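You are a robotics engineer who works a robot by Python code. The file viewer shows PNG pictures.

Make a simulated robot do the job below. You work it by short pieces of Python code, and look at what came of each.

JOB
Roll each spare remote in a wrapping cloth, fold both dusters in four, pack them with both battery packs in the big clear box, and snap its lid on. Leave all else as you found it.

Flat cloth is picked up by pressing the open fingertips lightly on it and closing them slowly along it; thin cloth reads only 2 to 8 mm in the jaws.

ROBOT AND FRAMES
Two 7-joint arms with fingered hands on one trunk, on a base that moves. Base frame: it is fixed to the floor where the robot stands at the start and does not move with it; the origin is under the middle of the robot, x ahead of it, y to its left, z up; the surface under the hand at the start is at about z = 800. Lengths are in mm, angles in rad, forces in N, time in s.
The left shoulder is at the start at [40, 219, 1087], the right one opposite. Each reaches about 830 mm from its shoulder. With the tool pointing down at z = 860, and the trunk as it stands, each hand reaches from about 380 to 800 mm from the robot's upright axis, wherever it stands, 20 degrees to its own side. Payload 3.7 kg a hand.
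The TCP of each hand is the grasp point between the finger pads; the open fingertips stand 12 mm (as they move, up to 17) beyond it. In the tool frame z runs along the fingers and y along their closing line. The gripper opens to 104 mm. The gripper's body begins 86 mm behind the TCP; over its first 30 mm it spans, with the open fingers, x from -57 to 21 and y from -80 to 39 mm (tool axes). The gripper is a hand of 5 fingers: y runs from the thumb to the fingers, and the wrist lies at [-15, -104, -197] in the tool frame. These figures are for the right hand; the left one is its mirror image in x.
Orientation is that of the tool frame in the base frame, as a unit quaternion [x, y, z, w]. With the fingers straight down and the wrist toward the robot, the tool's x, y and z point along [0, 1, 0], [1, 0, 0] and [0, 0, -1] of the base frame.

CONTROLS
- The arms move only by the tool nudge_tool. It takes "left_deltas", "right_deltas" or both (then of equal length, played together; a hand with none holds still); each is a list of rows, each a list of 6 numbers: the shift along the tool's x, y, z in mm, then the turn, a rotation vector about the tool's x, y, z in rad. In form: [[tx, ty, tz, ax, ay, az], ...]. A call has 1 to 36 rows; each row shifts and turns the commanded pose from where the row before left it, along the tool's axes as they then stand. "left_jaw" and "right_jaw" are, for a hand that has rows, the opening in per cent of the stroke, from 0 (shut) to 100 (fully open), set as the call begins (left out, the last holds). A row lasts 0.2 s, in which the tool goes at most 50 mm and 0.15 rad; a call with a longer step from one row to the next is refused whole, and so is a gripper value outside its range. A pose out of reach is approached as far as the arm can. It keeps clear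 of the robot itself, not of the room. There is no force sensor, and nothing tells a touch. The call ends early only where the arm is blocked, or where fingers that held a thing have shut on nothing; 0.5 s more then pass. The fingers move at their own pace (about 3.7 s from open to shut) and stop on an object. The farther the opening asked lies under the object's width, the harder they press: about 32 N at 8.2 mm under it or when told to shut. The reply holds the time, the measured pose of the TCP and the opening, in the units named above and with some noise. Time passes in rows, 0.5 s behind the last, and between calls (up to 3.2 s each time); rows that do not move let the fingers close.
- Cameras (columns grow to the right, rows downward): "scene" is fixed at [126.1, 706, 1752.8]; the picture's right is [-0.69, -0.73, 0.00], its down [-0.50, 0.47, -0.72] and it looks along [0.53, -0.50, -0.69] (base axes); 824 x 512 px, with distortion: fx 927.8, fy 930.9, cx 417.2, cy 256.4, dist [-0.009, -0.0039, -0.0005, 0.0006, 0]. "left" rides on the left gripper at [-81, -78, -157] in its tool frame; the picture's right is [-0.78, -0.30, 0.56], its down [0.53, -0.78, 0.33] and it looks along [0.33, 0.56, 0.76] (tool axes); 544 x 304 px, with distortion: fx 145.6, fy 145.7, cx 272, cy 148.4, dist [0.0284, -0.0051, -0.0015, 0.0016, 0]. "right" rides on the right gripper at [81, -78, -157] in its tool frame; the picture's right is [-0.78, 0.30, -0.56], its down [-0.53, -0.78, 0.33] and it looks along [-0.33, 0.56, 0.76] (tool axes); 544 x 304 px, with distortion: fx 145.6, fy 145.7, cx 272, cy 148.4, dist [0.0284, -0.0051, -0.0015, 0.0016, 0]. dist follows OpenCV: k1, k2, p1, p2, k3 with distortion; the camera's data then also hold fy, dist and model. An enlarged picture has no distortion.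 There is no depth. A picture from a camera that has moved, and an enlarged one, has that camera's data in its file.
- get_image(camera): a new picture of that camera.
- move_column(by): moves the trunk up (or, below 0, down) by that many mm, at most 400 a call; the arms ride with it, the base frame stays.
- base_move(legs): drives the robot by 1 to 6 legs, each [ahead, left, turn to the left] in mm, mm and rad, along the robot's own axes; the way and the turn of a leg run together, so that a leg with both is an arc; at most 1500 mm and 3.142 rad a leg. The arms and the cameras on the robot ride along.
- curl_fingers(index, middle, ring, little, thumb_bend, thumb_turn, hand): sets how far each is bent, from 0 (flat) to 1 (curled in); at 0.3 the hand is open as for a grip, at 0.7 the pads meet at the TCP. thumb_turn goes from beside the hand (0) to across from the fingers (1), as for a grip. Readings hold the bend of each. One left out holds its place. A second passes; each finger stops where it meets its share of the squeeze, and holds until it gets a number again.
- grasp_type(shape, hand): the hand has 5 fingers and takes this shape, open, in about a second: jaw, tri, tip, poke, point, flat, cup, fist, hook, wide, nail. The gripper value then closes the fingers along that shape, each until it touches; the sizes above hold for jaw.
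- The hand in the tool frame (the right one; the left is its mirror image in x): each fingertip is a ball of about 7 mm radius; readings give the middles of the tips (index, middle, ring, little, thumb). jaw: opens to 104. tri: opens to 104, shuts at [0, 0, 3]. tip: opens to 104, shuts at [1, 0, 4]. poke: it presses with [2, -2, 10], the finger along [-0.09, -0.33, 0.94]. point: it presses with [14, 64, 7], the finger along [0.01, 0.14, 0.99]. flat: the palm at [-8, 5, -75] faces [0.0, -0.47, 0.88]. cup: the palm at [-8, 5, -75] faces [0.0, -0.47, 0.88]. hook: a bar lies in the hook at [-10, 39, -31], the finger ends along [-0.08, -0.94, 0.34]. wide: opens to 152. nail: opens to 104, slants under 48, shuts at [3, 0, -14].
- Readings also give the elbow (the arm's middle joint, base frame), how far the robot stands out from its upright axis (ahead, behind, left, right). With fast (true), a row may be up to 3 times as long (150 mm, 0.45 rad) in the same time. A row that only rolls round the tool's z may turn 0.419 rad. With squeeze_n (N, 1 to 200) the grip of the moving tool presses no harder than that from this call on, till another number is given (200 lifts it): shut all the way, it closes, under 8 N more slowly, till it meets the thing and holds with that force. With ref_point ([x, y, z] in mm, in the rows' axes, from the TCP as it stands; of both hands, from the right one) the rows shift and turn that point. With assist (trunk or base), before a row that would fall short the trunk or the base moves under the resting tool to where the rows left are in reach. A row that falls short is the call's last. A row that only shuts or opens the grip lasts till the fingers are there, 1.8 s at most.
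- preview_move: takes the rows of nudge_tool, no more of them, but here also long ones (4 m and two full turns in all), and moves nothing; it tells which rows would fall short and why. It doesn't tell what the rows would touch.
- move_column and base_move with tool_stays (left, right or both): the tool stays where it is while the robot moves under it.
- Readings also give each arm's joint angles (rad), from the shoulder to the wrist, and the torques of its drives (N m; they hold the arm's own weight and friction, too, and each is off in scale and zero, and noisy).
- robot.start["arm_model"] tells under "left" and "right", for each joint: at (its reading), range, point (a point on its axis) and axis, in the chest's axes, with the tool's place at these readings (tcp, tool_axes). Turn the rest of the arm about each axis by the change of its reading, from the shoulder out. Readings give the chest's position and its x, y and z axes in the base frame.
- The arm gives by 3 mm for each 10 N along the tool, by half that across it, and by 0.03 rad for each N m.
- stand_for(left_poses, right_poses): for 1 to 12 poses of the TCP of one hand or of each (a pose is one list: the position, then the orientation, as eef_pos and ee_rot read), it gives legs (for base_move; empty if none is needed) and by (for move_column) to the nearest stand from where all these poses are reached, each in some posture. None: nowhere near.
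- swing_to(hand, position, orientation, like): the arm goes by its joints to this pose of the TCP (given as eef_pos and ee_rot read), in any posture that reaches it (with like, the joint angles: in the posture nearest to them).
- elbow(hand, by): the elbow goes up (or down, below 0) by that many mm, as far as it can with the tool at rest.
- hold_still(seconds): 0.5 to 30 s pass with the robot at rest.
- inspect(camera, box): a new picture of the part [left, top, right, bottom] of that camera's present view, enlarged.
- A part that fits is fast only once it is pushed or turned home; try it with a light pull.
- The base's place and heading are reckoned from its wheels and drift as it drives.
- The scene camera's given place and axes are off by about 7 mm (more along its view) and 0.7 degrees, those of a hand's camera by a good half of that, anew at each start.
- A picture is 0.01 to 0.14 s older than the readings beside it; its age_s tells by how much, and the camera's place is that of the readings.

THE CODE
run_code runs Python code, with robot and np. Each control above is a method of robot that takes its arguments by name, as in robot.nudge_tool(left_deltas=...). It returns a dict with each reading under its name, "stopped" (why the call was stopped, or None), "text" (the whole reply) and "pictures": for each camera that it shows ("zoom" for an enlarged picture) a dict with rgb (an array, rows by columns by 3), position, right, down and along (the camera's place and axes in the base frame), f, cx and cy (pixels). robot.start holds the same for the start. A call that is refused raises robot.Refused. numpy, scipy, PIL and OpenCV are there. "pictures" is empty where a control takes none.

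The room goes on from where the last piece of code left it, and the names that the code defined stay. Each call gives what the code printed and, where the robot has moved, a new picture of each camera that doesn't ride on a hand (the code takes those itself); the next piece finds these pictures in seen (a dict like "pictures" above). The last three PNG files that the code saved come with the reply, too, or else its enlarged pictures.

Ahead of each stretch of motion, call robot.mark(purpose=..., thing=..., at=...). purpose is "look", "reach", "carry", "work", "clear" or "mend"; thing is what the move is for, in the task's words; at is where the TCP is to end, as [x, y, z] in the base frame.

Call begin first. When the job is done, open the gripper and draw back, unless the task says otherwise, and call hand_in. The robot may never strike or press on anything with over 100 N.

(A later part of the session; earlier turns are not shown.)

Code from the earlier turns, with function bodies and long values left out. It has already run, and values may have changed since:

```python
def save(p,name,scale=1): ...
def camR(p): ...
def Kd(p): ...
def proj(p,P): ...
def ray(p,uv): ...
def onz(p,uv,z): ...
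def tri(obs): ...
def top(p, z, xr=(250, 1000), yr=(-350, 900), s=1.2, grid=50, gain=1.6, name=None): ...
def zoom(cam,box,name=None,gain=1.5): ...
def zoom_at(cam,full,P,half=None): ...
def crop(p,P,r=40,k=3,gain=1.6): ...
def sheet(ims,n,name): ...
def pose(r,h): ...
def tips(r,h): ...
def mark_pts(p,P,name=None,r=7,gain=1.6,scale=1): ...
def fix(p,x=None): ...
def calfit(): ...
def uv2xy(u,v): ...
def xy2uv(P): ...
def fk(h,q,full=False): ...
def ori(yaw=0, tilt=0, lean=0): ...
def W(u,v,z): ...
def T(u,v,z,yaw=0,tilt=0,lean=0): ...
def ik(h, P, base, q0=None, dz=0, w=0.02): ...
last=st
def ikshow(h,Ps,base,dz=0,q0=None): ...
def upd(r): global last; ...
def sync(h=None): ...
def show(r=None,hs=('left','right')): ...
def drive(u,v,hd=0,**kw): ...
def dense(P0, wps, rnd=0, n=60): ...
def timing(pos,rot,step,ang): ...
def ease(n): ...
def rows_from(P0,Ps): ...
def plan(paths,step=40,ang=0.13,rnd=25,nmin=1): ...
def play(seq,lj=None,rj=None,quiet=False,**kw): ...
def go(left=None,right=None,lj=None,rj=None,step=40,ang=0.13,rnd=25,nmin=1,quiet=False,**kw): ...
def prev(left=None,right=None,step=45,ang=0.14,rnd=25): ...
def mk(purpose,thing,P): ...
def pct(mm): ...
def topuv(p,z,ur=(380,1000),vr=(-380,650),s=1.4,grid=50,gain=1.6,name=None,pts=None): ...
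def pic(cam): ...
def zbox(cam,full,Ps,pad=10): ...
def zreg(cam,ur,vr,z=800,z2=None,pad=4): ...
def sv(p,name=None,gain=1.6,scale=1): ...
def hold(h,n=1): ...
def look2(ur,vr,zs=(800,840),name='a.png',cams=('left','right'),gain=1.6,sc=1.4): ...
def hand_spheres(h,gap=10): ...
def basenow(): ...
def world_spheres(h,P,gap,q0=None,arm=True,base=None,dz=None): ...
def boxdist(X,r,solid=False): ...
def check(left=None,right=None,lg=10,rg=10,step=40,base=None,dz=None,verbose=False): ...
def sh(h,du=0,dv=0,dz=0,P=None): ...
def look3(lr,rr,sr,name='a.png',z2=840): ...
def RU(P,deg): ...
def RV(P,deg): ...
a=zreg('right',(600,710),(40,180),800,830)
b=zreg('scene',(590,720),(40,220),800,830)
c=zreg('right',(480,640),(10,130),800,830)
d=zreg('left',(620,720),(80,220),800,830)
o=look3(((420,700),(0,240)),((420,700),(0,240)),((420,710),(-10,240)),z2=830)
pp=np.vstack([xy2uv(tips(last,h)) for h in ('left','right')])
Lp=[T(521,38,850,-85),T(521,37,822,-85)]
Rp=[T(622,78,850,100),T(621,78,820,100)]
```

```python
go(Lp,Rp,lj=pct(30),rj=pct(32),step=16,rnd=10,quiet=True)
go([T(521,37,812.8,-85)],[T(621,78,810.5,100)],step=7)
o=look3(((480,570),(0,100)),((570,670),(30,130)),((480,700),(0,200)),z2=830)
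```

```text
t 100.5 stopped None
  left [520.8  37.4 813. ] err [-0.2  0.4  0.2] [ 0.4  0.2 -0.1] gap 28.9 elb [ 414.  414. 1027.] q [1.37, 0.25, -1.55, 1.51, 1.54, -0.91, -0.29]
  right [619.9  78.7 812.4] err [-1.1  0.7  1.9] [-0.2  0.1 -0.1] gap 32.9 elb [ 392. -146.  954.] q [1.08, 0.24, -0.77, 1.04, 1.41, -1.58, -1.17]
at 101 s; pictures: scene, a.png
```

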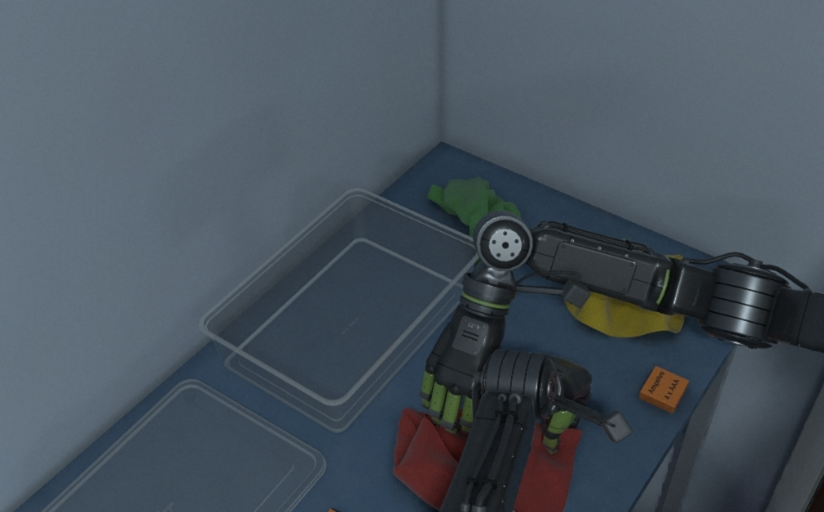

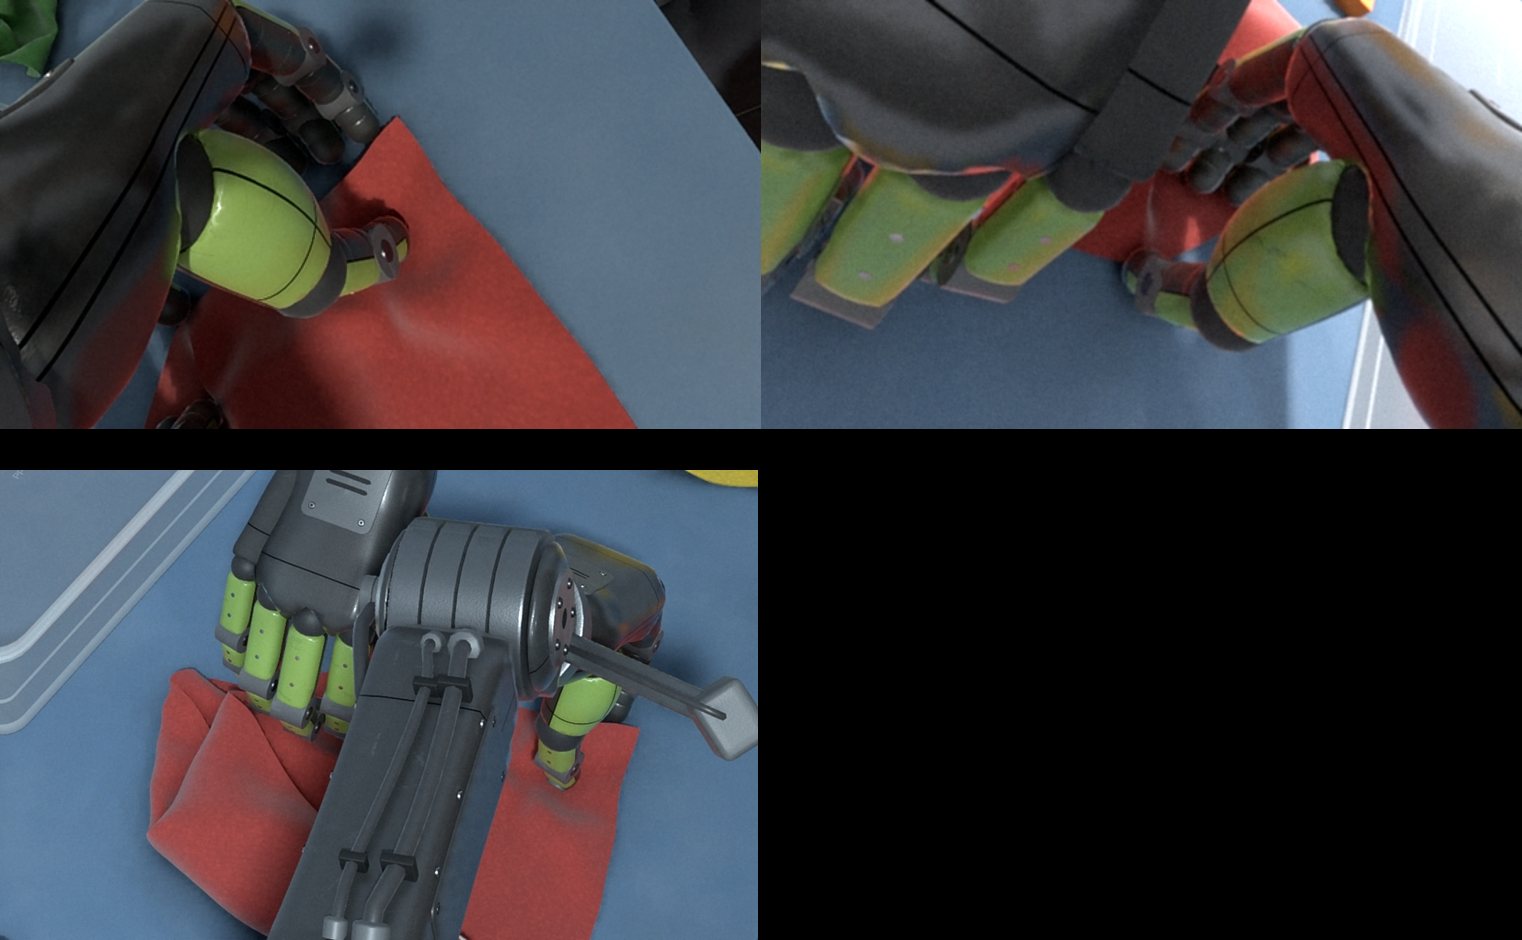

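```python
go(left=[T(520,42,820,-85),T(518,57,820,-85),T(518,58,811.6,-85)],lj=pct(37),step=10,rnd=5)
r=play(hold(('left','right')),lj=0,rj=0,squeeze_n=7)
for h in ('left','right'): print(last[h+'_fingertips'])
o=look3(((480,570),(0,100)),((570,670),(30,130)),((480,700),(0,200)),z2=830)
```

```text
t 101.8 stopped None
  left [517.9  58.7 812.9] err [-0.1  0.7  1.3] [0.3 0.  0.1] gap 36.6 elb [ 410.  435. 1026.] q [1.36, 0.32, -1.54, 1.57, 1.55, -0.92, -0.3]
t 104.4 stopped None
  left [518.6  58.1 813.7] err [0.6 0.1 2.1] [0.2 0.1 0.1] gap 0.0 elb [ 410.  434. 1026.] q [1.36, 0.32, -1.54, 1.57, 1.55, -0.92, -0.3]
  right [620.1  78.9 812.5] err [-0.9  0.9  2. ] [-0.1 -0.  -0.1] gap 0.0 elb [ 392. -146.  954.] q [1.08, 0.24, -0.77, 1.03, 1.4, -1.58, -1.17]
[[-5.6, 3.0, 4.2], [10.6, 3.5, 3.2], [27.3, -0.3, 0.2], [43.0, 1.6, -11.9], [2.5, -9.7, 3.2]]
[[7.1, 2.0, 4.1], [-10.7, 1.4, 3.6], [-27.5, 0.3, -0.3], [-43.2, 2.1, -12.5], [-0.7, -4.1, 3.2]]
at 104 s; pictures: scene, a.png
```

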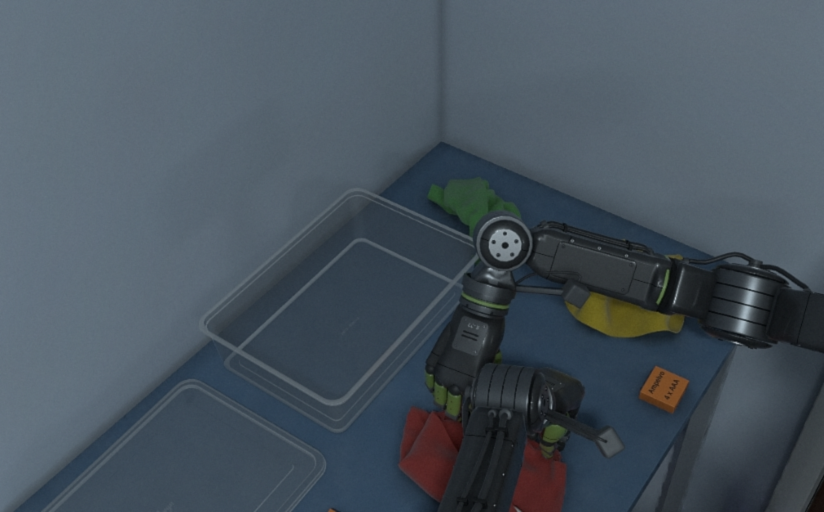

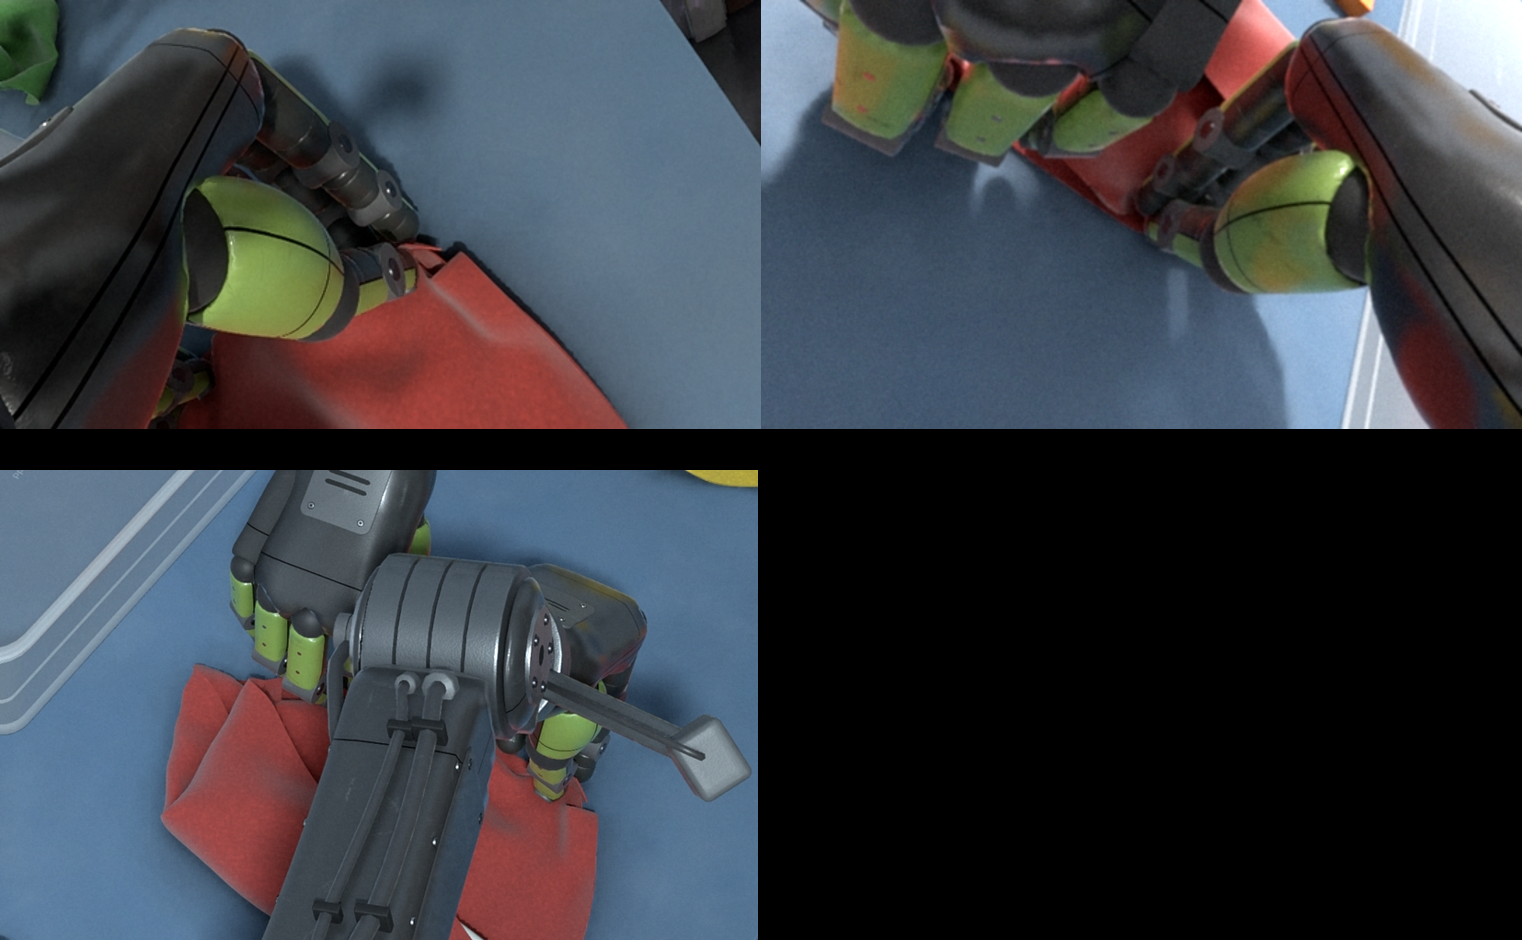

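```python
mk('work','red wrapping cloth: tail over the top',T(518,230,835))
go([T(518,64,838,-85)],[T(620,82,835,100)],step=12)
for h in ('left','right'): print(last[h+'_fingertips'])
o=look3(((470,660),(30,220)),((550,690),(30,170)),((480,700),(0,220)),z2=840)
pp=np.vstack([xy2uv(tips(last,h)) for h in ('left','right')])
sheet([topuv(o[c],805,(400,720),(-10,240),s=2.0,grid=20,gain=1.5,pts=pp) for c in o],3,'b.png')
```

```text
t 105.8 stopped None
  left [517.7  64.3 836.6] err [-0.3  0.3 -1.4] [ 0.3  0.  -0.1] gap 0.0 elb [ 410.  441. 1037.] q [1.4, 0.34, -1.51, 1.6, 1.57, -0.96, -0.28]
  right [618.6  83.  834.8] err [-1.4  1.  -0.2] [-0.   0.1 -0.1] gap 0.0 elb [ 396. -146.  962.] q [1.11, 0.24, -0.76, 1.06, 1.41, -1.61, -1.12]
[[-5.6, 4.0, 3.9], [11.5, 2.5, 3.5], [27.3, -0.3, 0.2], [43.0, 1.6, -11.9], [2.6, -9.0, 4.2]]
[[7.1, 2.0, 4.1], [-10.7, 1.4, 3.6], [-27.5, 0.3, -0.3], [-43.2, 2.1, -12.5], [-2.2, -4.3, 2.5]]
at 110 s; pictures: scene, a.png, b.png
```

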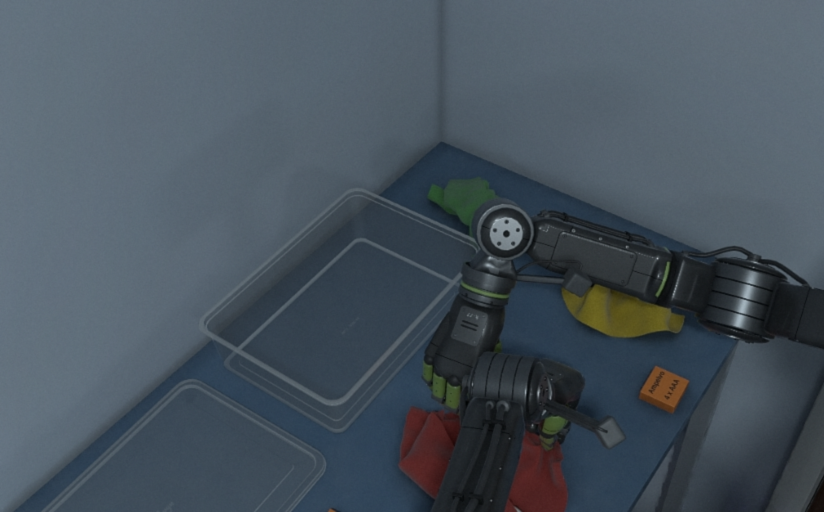

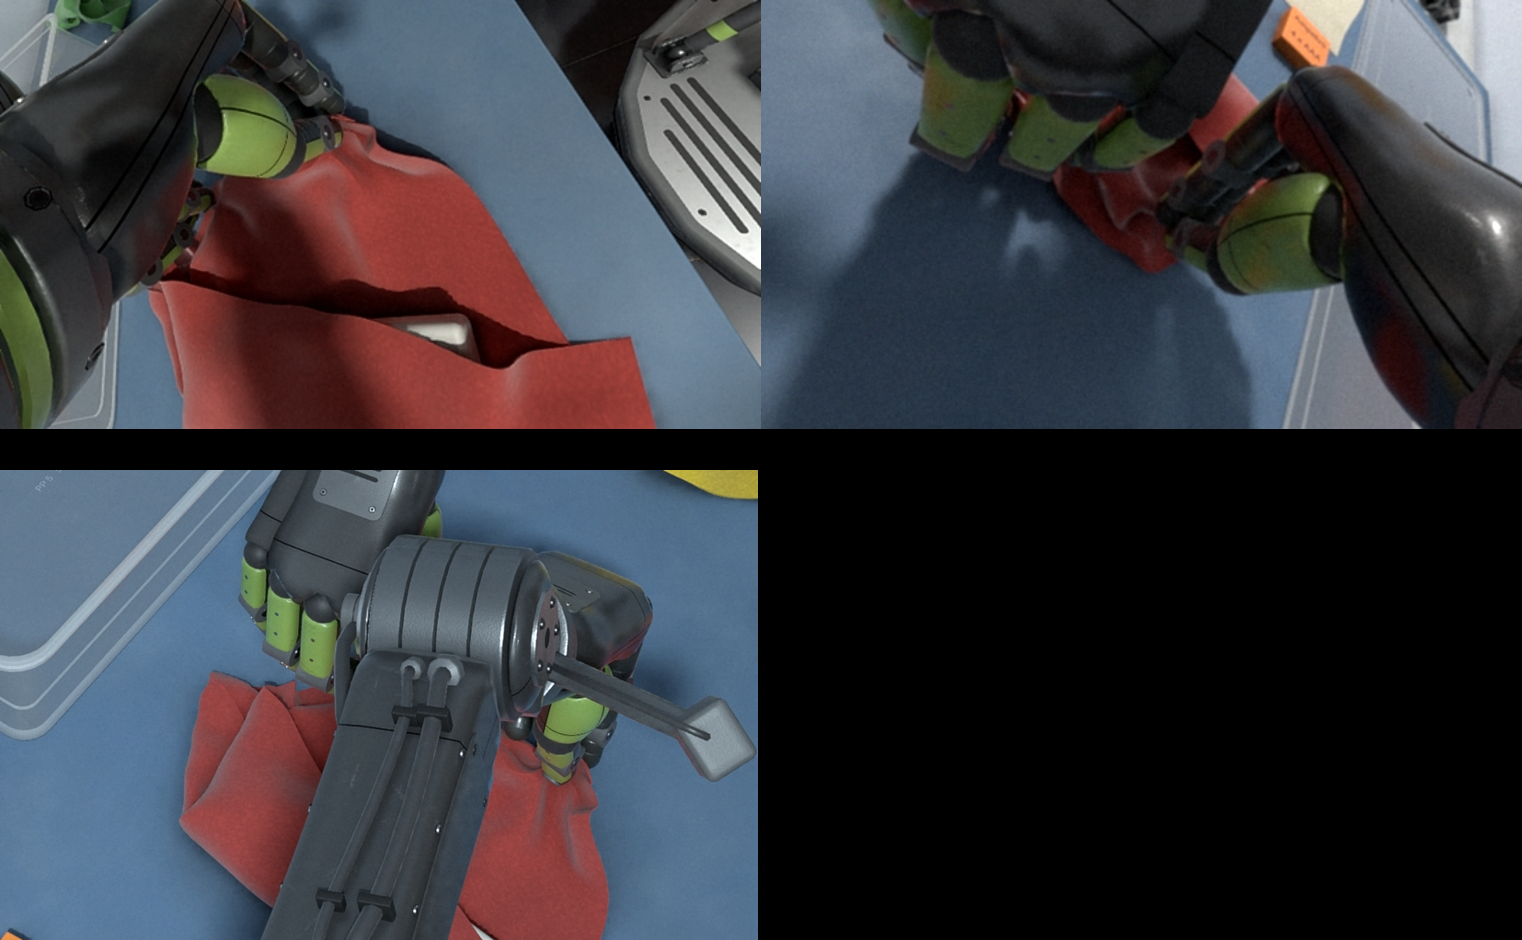

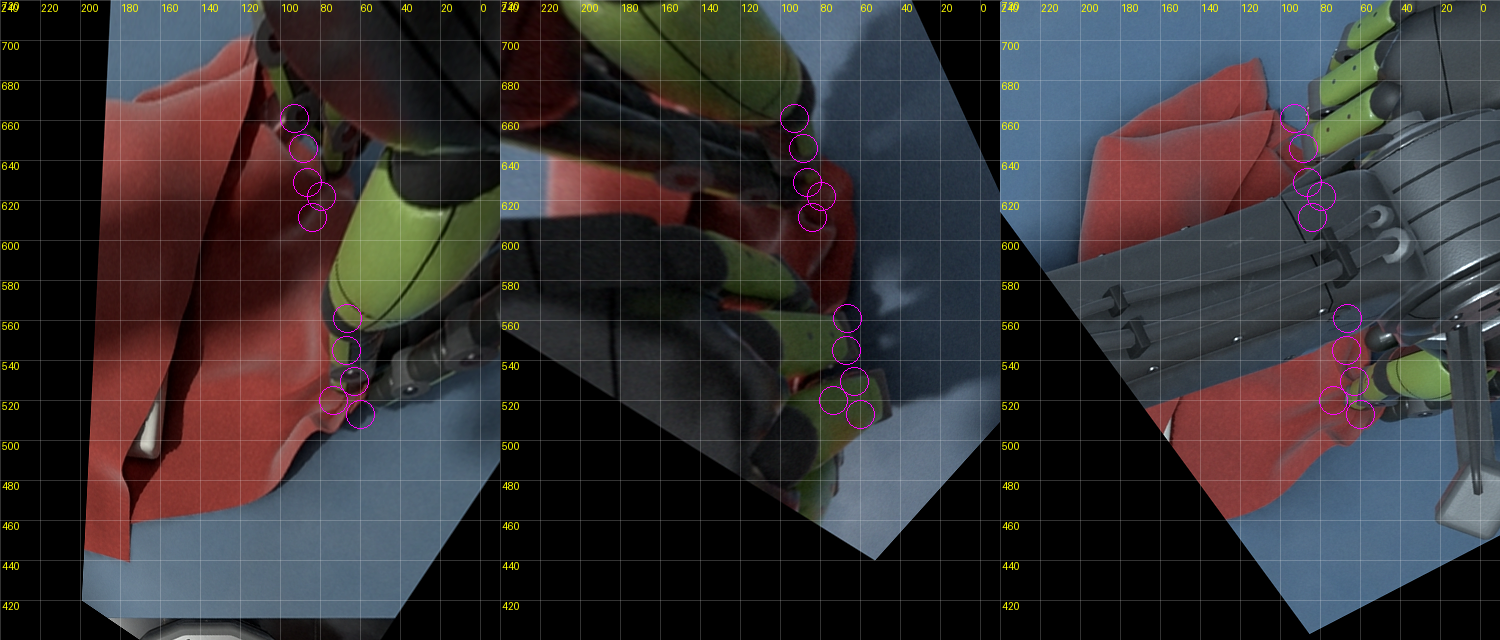

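```python
mk('mend','far part of the red cloth tail',T(620,110,835))
Lp=[T(516,90,872,-85),T(512,130,888,-85)];Rp=[T(624,85,865,98),T(628,100,888,96)]
check(Lp,Rp,10,44)
go(Lp,Rp,rj=pct(44),step=16,rnd=15,nmin=7)
o=look3(((470,700),(50,220)),((520,700),(50,190)),((480,710),(30,230)),z2=880)
```

```text
min: hands 23 box 49 wallR 172 wallB 270 table 72 ikL -0 ikR -0 rows [0, 3, 0, 3, 0, 2, 0] of 4
t 113.0 stopped None
  left [511.5 129.8 887.2] err [-0.5 -0.2 -0.8] [ 0.3  0.  -0.1] gap 0.0 elb [ 391.  499. 1062.] q [1.47, 0.54, -1.44, 1.75, 1.69, -1.05, -0.33]
  right [626.9 101.2 887.6] err [-1.1  1.2 -0.4] [ 0.   0.5 -0.3] gap 43.3 elb [ 409. -135.  991.] q [1.21, 0.2, -0.77, 1.05, 1.44, -1.62, -0.99]
at 114 s; pictures: scene, a.png
```

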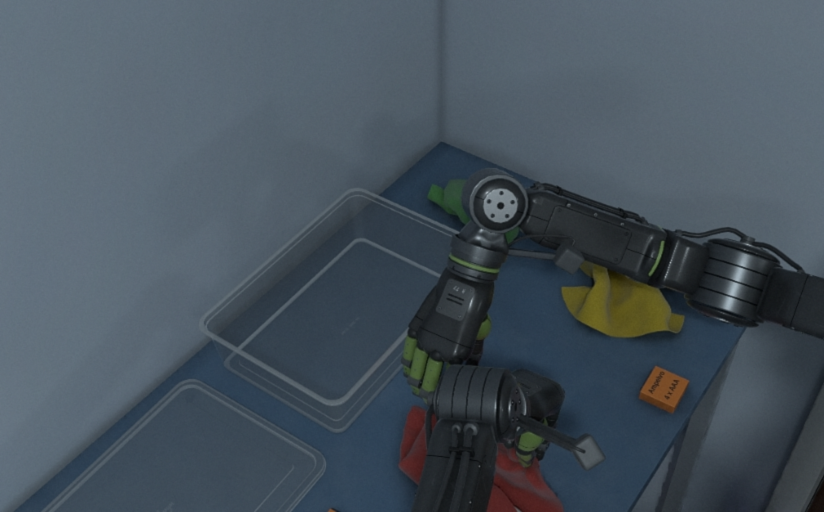

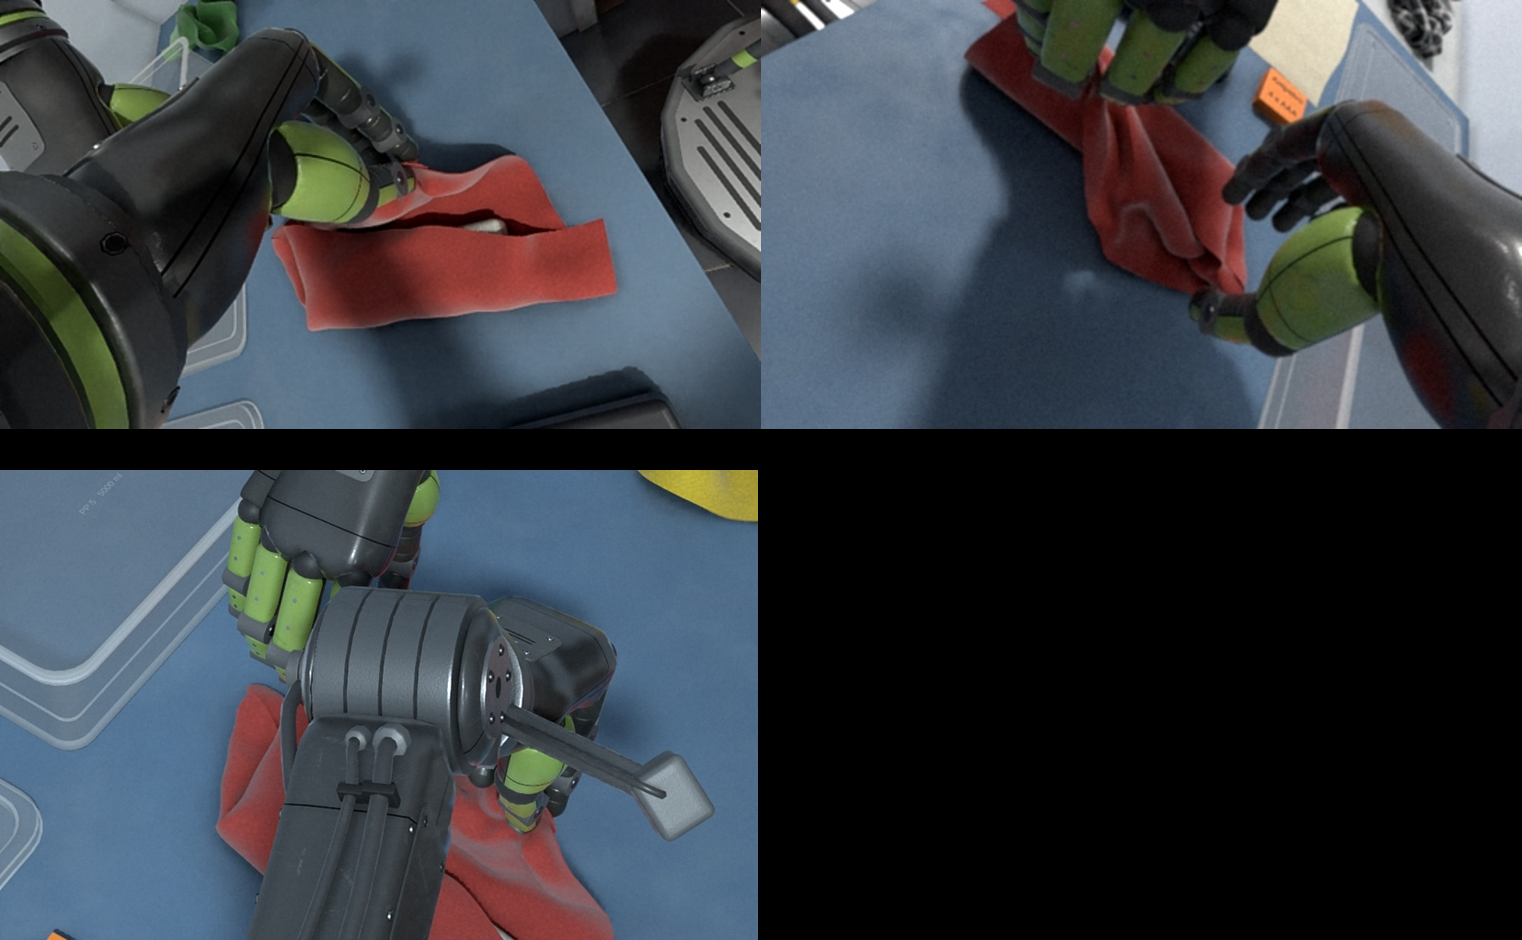

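```python
a=zreg('right',(560,700),(60,150),800,830)
sv(a,'a.png',gain=2.4,scale=2.4)
topuv(a,806,(520,720),(30,200),s=4,grid=20,gain=2.2,name='b.png',pts=xy2uv(tips(last,'right')))
print(xy2uv(a['position']))
```

```text
[ 556.16311316   15.05196204 1045.4       ]
at 114 s; pictures: a.png, b.png
```

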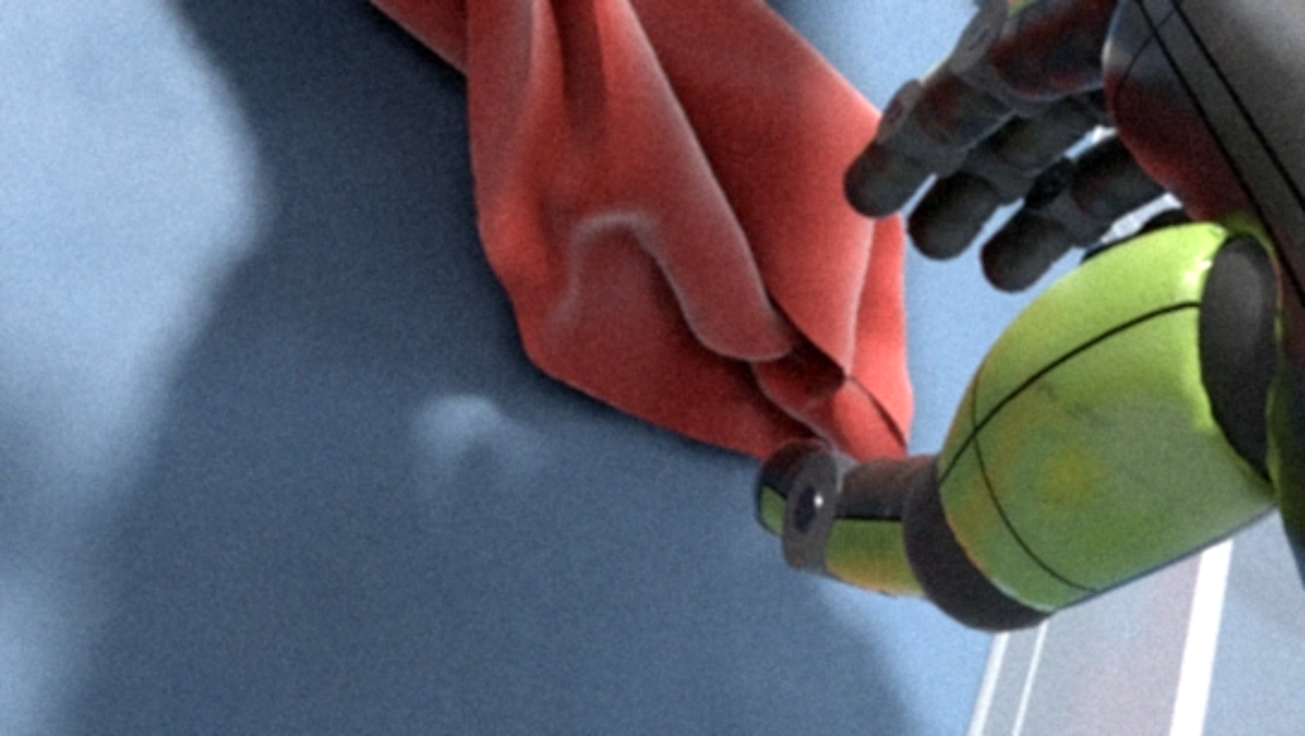

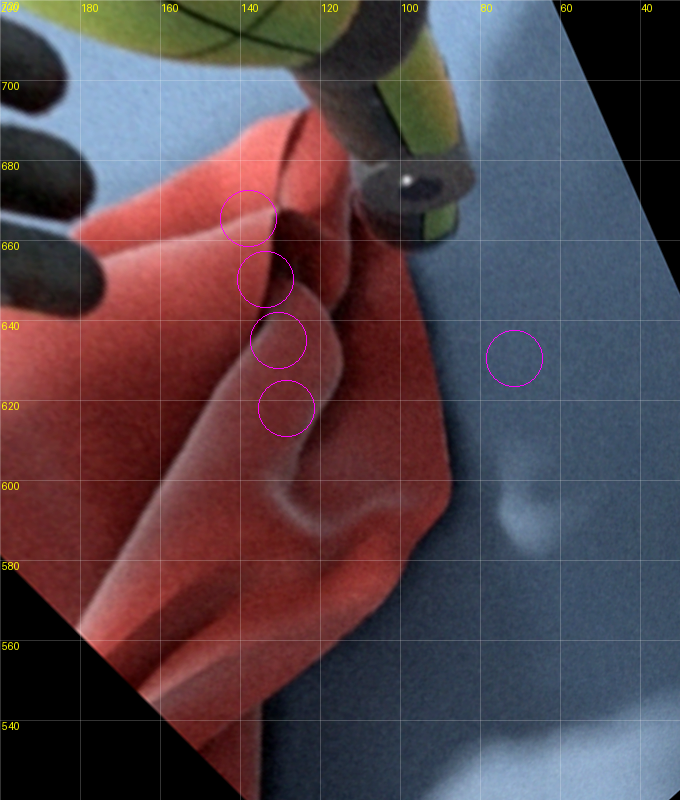

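```python
mk('work','red wrapping cloth: tail over the top',T(508,222,845))
Lp=[T(510,175,880,-85,6),T(508,218,850,-85,20)]
check(Lp,None,10,44)
go(Lp,step=16,ang=0.1,rnd=15)
o=look3(((450,700),(80,260)),((480,700),(70,240)),((480,710),(60,250)),z2=850)
sheet([topuv(o[c],812,(420,720),(40,280),s=2.1,grid=20,gain=1.8) for c in o],3,'b.png')
```

```text
min: hands 39 box 49 wallR 181 wallB 270 table 65 ikL -0 ikR -0 rows [0, 0, 0, 0, 4, 3, 0] of 5
t 116.1 stopped None
  left [508.1 217.4 849.3] err [ 0.1 -0.6 -0.7] [0.1 0.1 0.3] gap 0.0 elb [ 300.  592. 1002.] q [1.13, 0.91, -1.26, 1.81, 2.02, -0.83, -0.92]
at 119 s; pictures: scene, a.png, b.png
```

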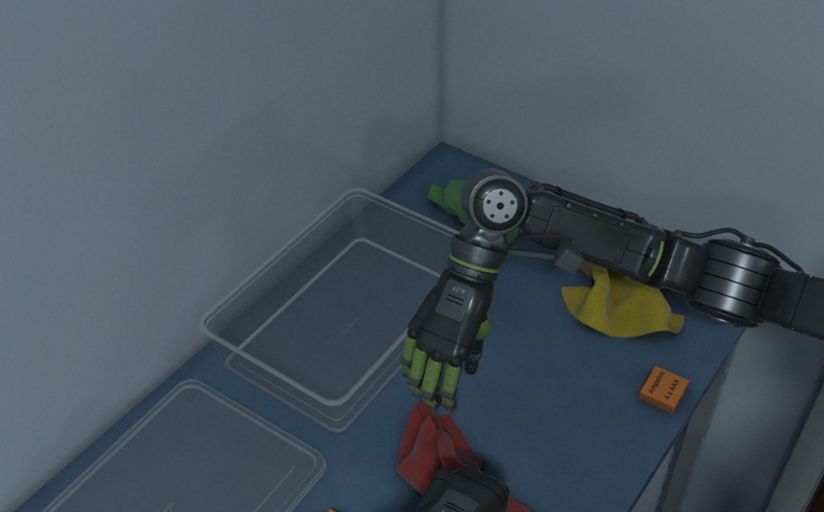

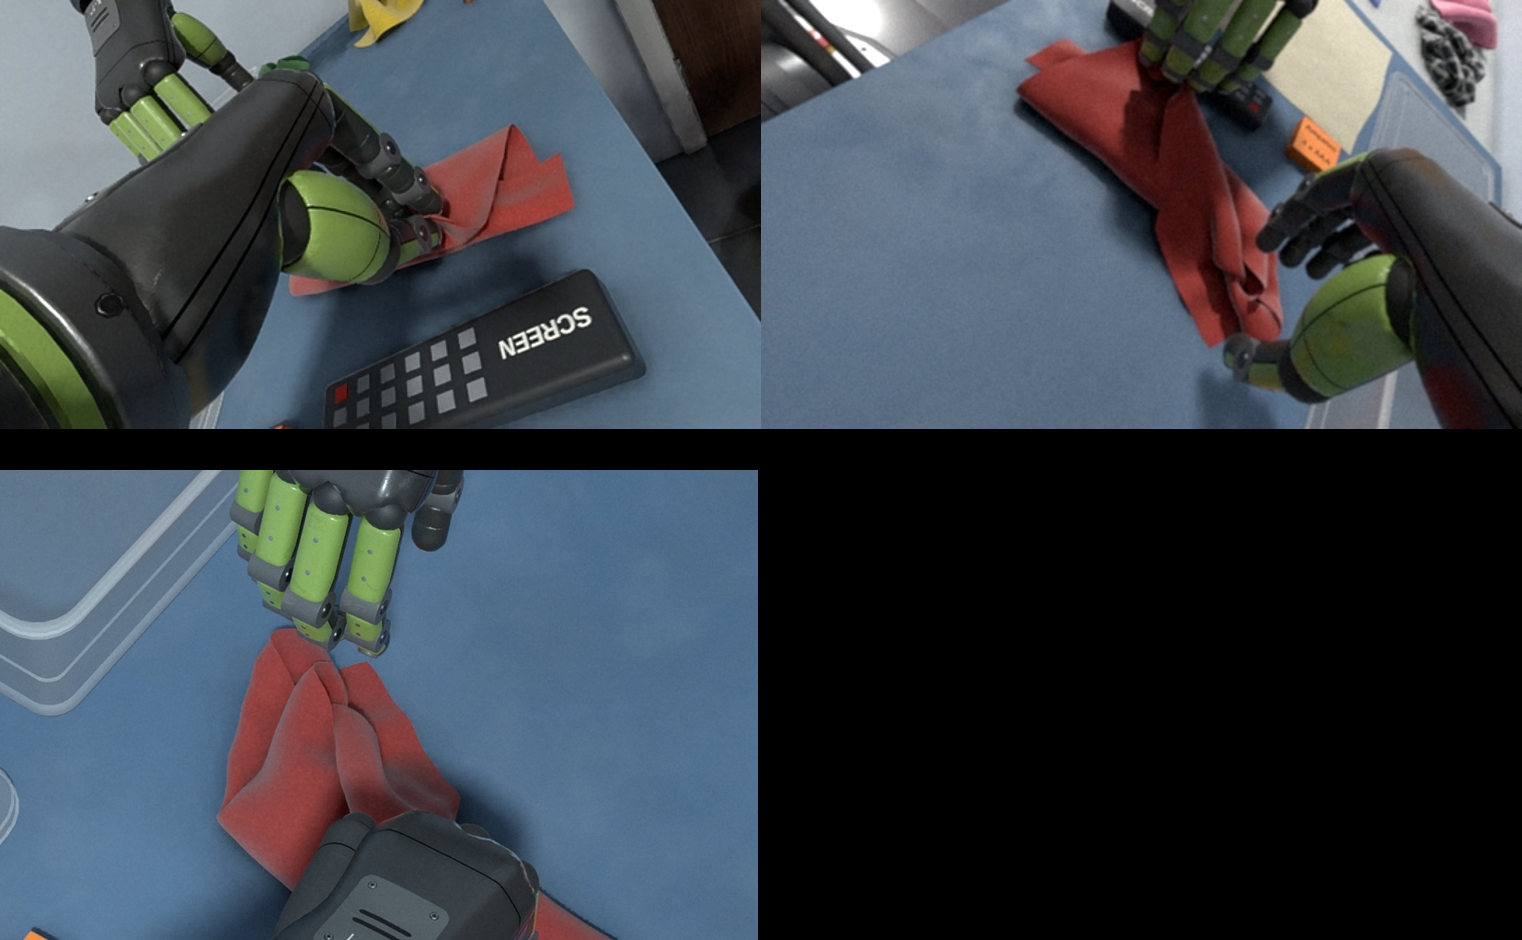

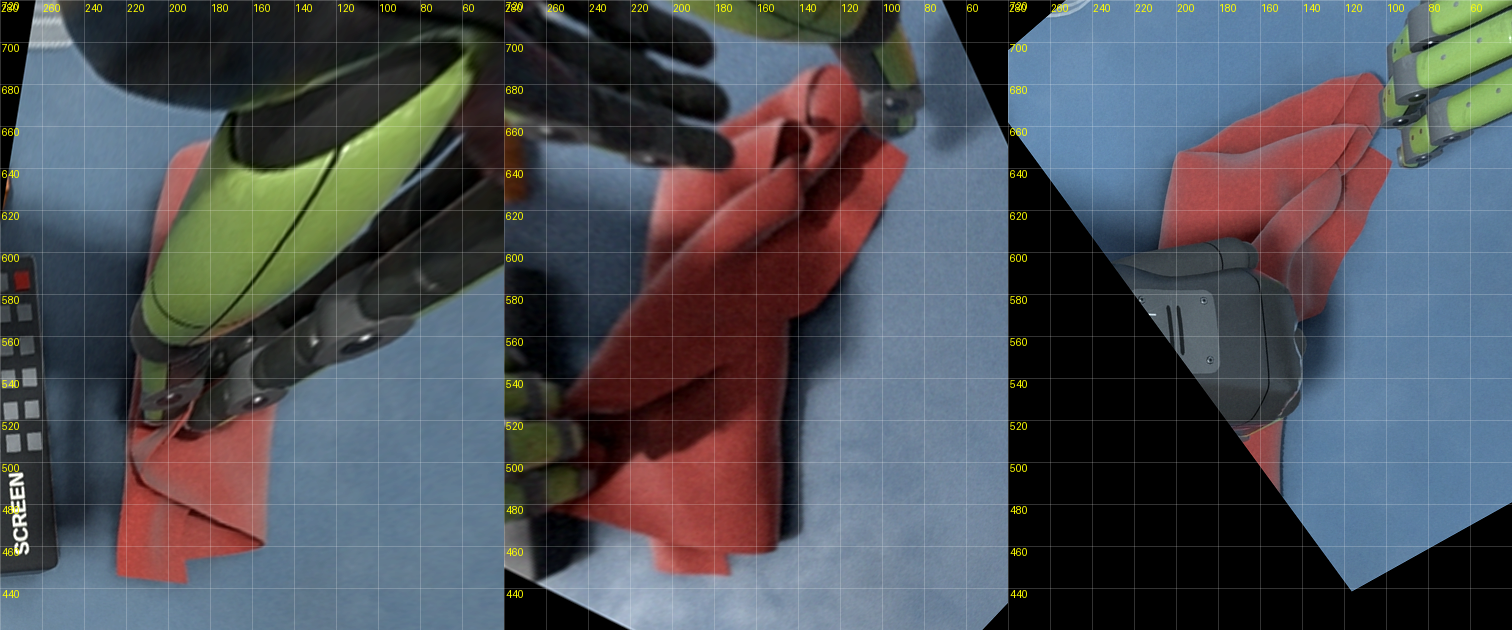

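```python
mk('reach','far corner of the red cloth tail',T(619,118,811))
Rp=[T(635,85,885,40),T(622,112,850,-22),T(619,118,822,-22)]
check(None,Rp+[T(619,118,810,-22)],10,44,verbose=True)
```

```text
[[ 79.  47. 175. 276.  65.  -0.  -0.]
 [ 83.  43. 167. 284.  65.  -0.  -0.]
 [ 88.  40. 158. 281.  65.  -0.  -0.]
 [ 94.  37. 150. 277.  65.  -0.  -0.]
 [100.  35. 144. 273.  65.  -0.  -0.]
 [106.  34. 140. 270.  65.  -0.  -0.]
 [113.  33. 138. 268.  65.  -0.  -0.]
 [120.  33. 137. 267.  65.  -0.  -0.]
 [124.  34. 139. 268.  65.  -0.  -0.]
 [115.  34. 144. 272.  65.  -0.  -0.]
 [101.  36. 150. 276.  65.  -0.  -0.]
 [ 89.  39. 159. 281.  65.  -0.  -0.]
 [ 76.  44. 169. 286.  65.  -0.  -0.]
 [ 64.  48. 180. 293.  65.  -0.  -0.]
 [ 54.  48. 192. 296.  65.  -0.  -0.]
 [ 47.  49. 206. 297.  65.  -0.  -0.]
 [ 40.  51. 219. 300.  65.  -0.  -0.]
 [ 20.  62. 226. 303.  52.  -0.  -0.]
 [ 10.  64. 226. 304.  37.  -0.  -0.]]
min: hands 10 box 33 wallR 137 wallB 267 table 37 ikL -0 ikR -0 rows [18, 6, 7, 7, 18, 0, 2] of 19
at 119 s; pictures: none, as the robot has not moved
```

```python
Rp=[T(632,90,885,30),T(622,112,850,-20),T(619,118,820,-20)]
Lp=[T(505,226,841,-85,24)]
check(Lp,Rp,10,44)
go(Lp,Rp,step=25,ang=0.14,rnd=20,quiet=True)
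go(right=[T(619,118,810.5,-20)],step=7)
r=play(hold('right'),rj=0,squeeze_n=7)
print(last['right_fingertips'])
o={}
o['r']=zreg('right',(570,680),(70,170),800,830);o['s']=zreg('scene',(540,710),(60,230),800,830)
sheet([sv(o['r'],scale=1.4,gain=2),sv(o['s'],scale=.92)],2,'a.png')
```

```text
min: hands 30 box 36 wallR 140 wallB 271 table 47 ikL -0 ikR -0 rows [17, 5, 6, 7, 17, 0, 2] of 18
t 123.6 stopped None
  right [617.5 119.8 812.8] err [-1.5  1.8  2.3] [-0.1  0.1 -0.3] gap 44.8 elb [ 390. -117.  939.] q [1.06, 0.16, -1.14, 1.54, 0.36, -1.77, 1.37]
t 126.5 stopped None
  right [617.3 120.2 813.2] err [-1.7  2.2  2.7] [ 0.1  0.1 -0.3] gap 0.0 elb [ 390. -116.  940.] q [1.06, 0.16, -1.13, 1.53, 0.37, -1.77, 1.36]
[[6.0, 3.6, 4.5], [-11.1, -1.4, 3.1], [-27.0, 0.2, 1.1], [-43.0, 1.3, -12.5], [-1.1, -8.8, 4.2]]
at 129 s; pictures: scene, a.png
```

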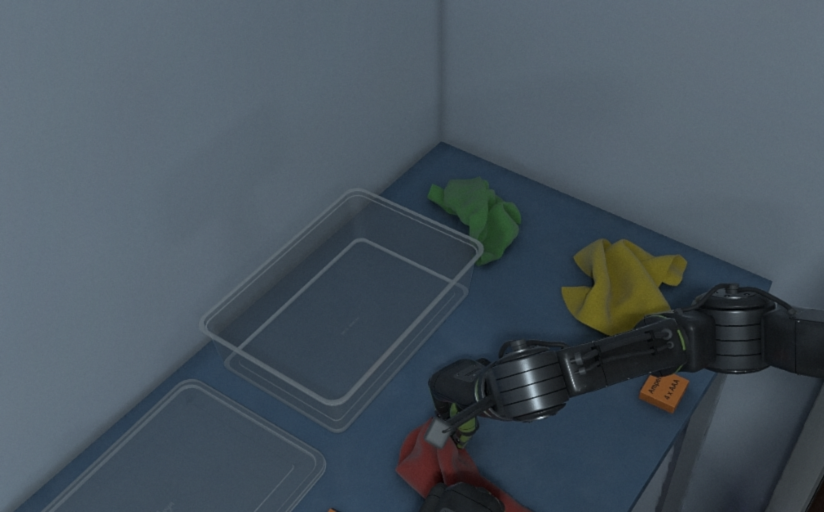

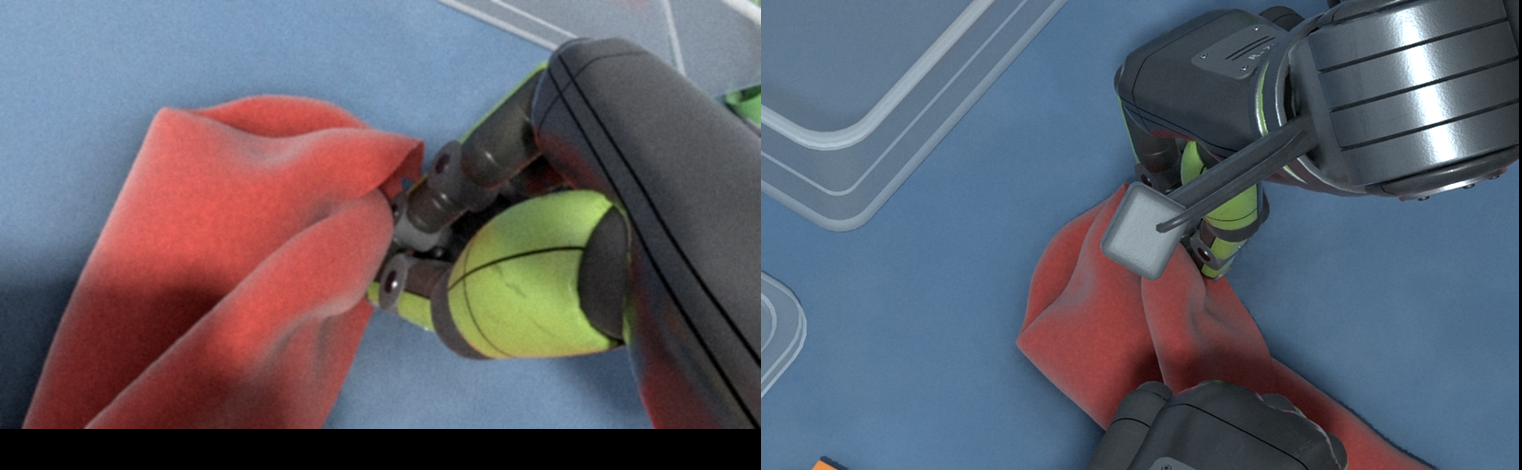

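```python
mk('work','red wrapping cloth: far corner over the top',T(650,235,840))
Rp=[T(622,118,845,-15),T(636,140,890,5)]
check(None,Rp,10,10)
go(right=Rp,step=16,ang=0.1,rnd=15)
print(last['right_fingertips'])
o=look3(((450,700),(80,260)),((520,700),(70,240)),((480,710),(60,250)),z2=880)
```

```text
min: hands 37 box 55 wallR 188 wallB 290 table 53 ikL -0 ikR -0 rows [0, 2, 4, 4, 0, 0, 3] of 5
t 132.6 stopped None
  right [634.8 140.5 889.2] err [-1.2  0.5 -0.8] [ 0.3 -0.1 -0.2] gap 0.0 elb [ 408. -130.  984.] q [1.21, 0.2, -1.06, 1.54, 0.61, -1.62, 0.96]
[[5.3, 1.6, 4.0], [-11.1, -1.4, 3.1], [-27.0, 0.2, 1.1], [-43.0, 1.3, -12.5], [-1.1, -8.8, 4.2]]
at 134 s; pictures: scene, a.png
```

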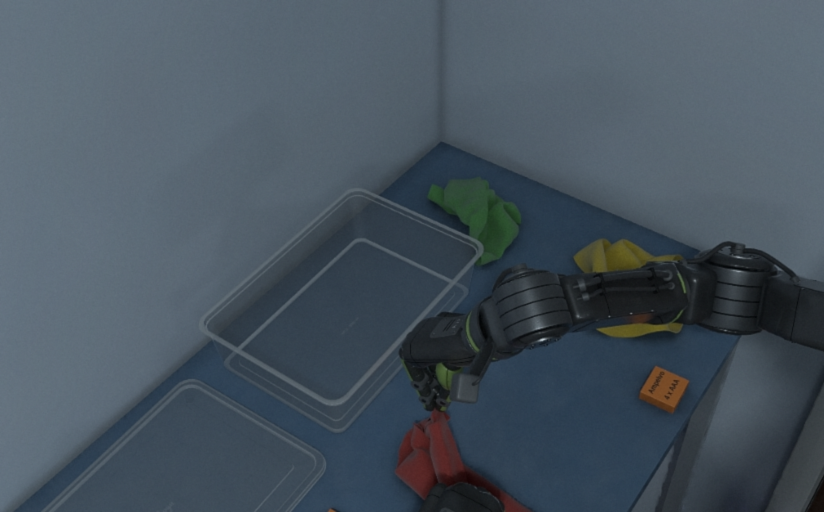

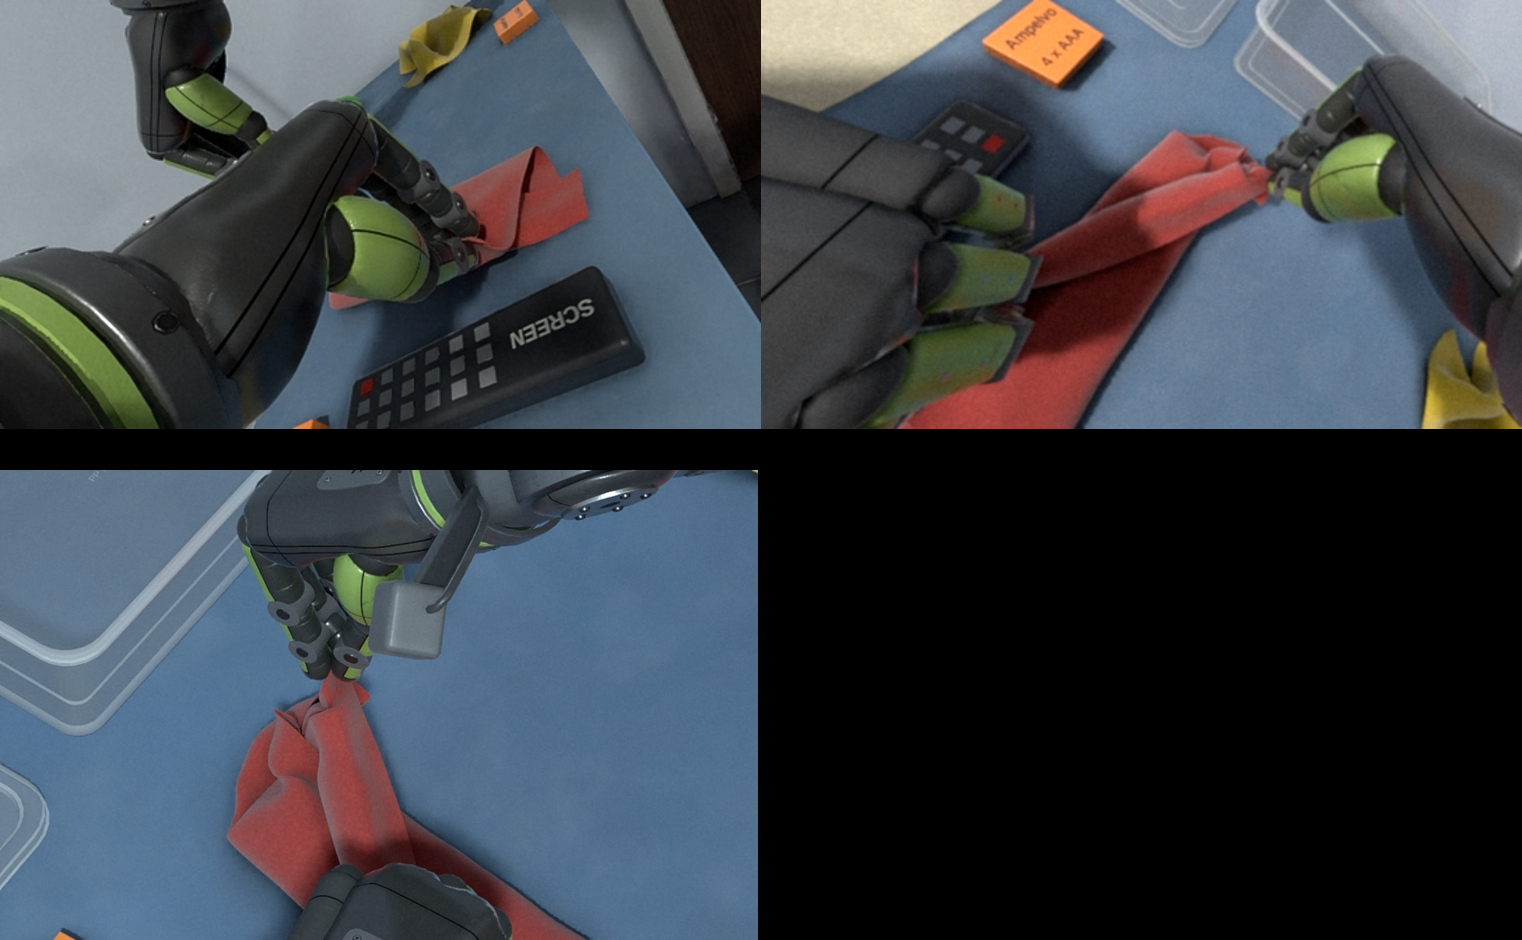

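```python
a=zreg('scene',(600,690),(100,200),800,890);b=zreg('right',(610,690),(110,200),800,890)
sheet([sv(a,scale=.92,gain=1.9),sv(b,scale=1.4,gain=2)],2,'a.png')
```

```text
at 134 s; pictures: a.png
```

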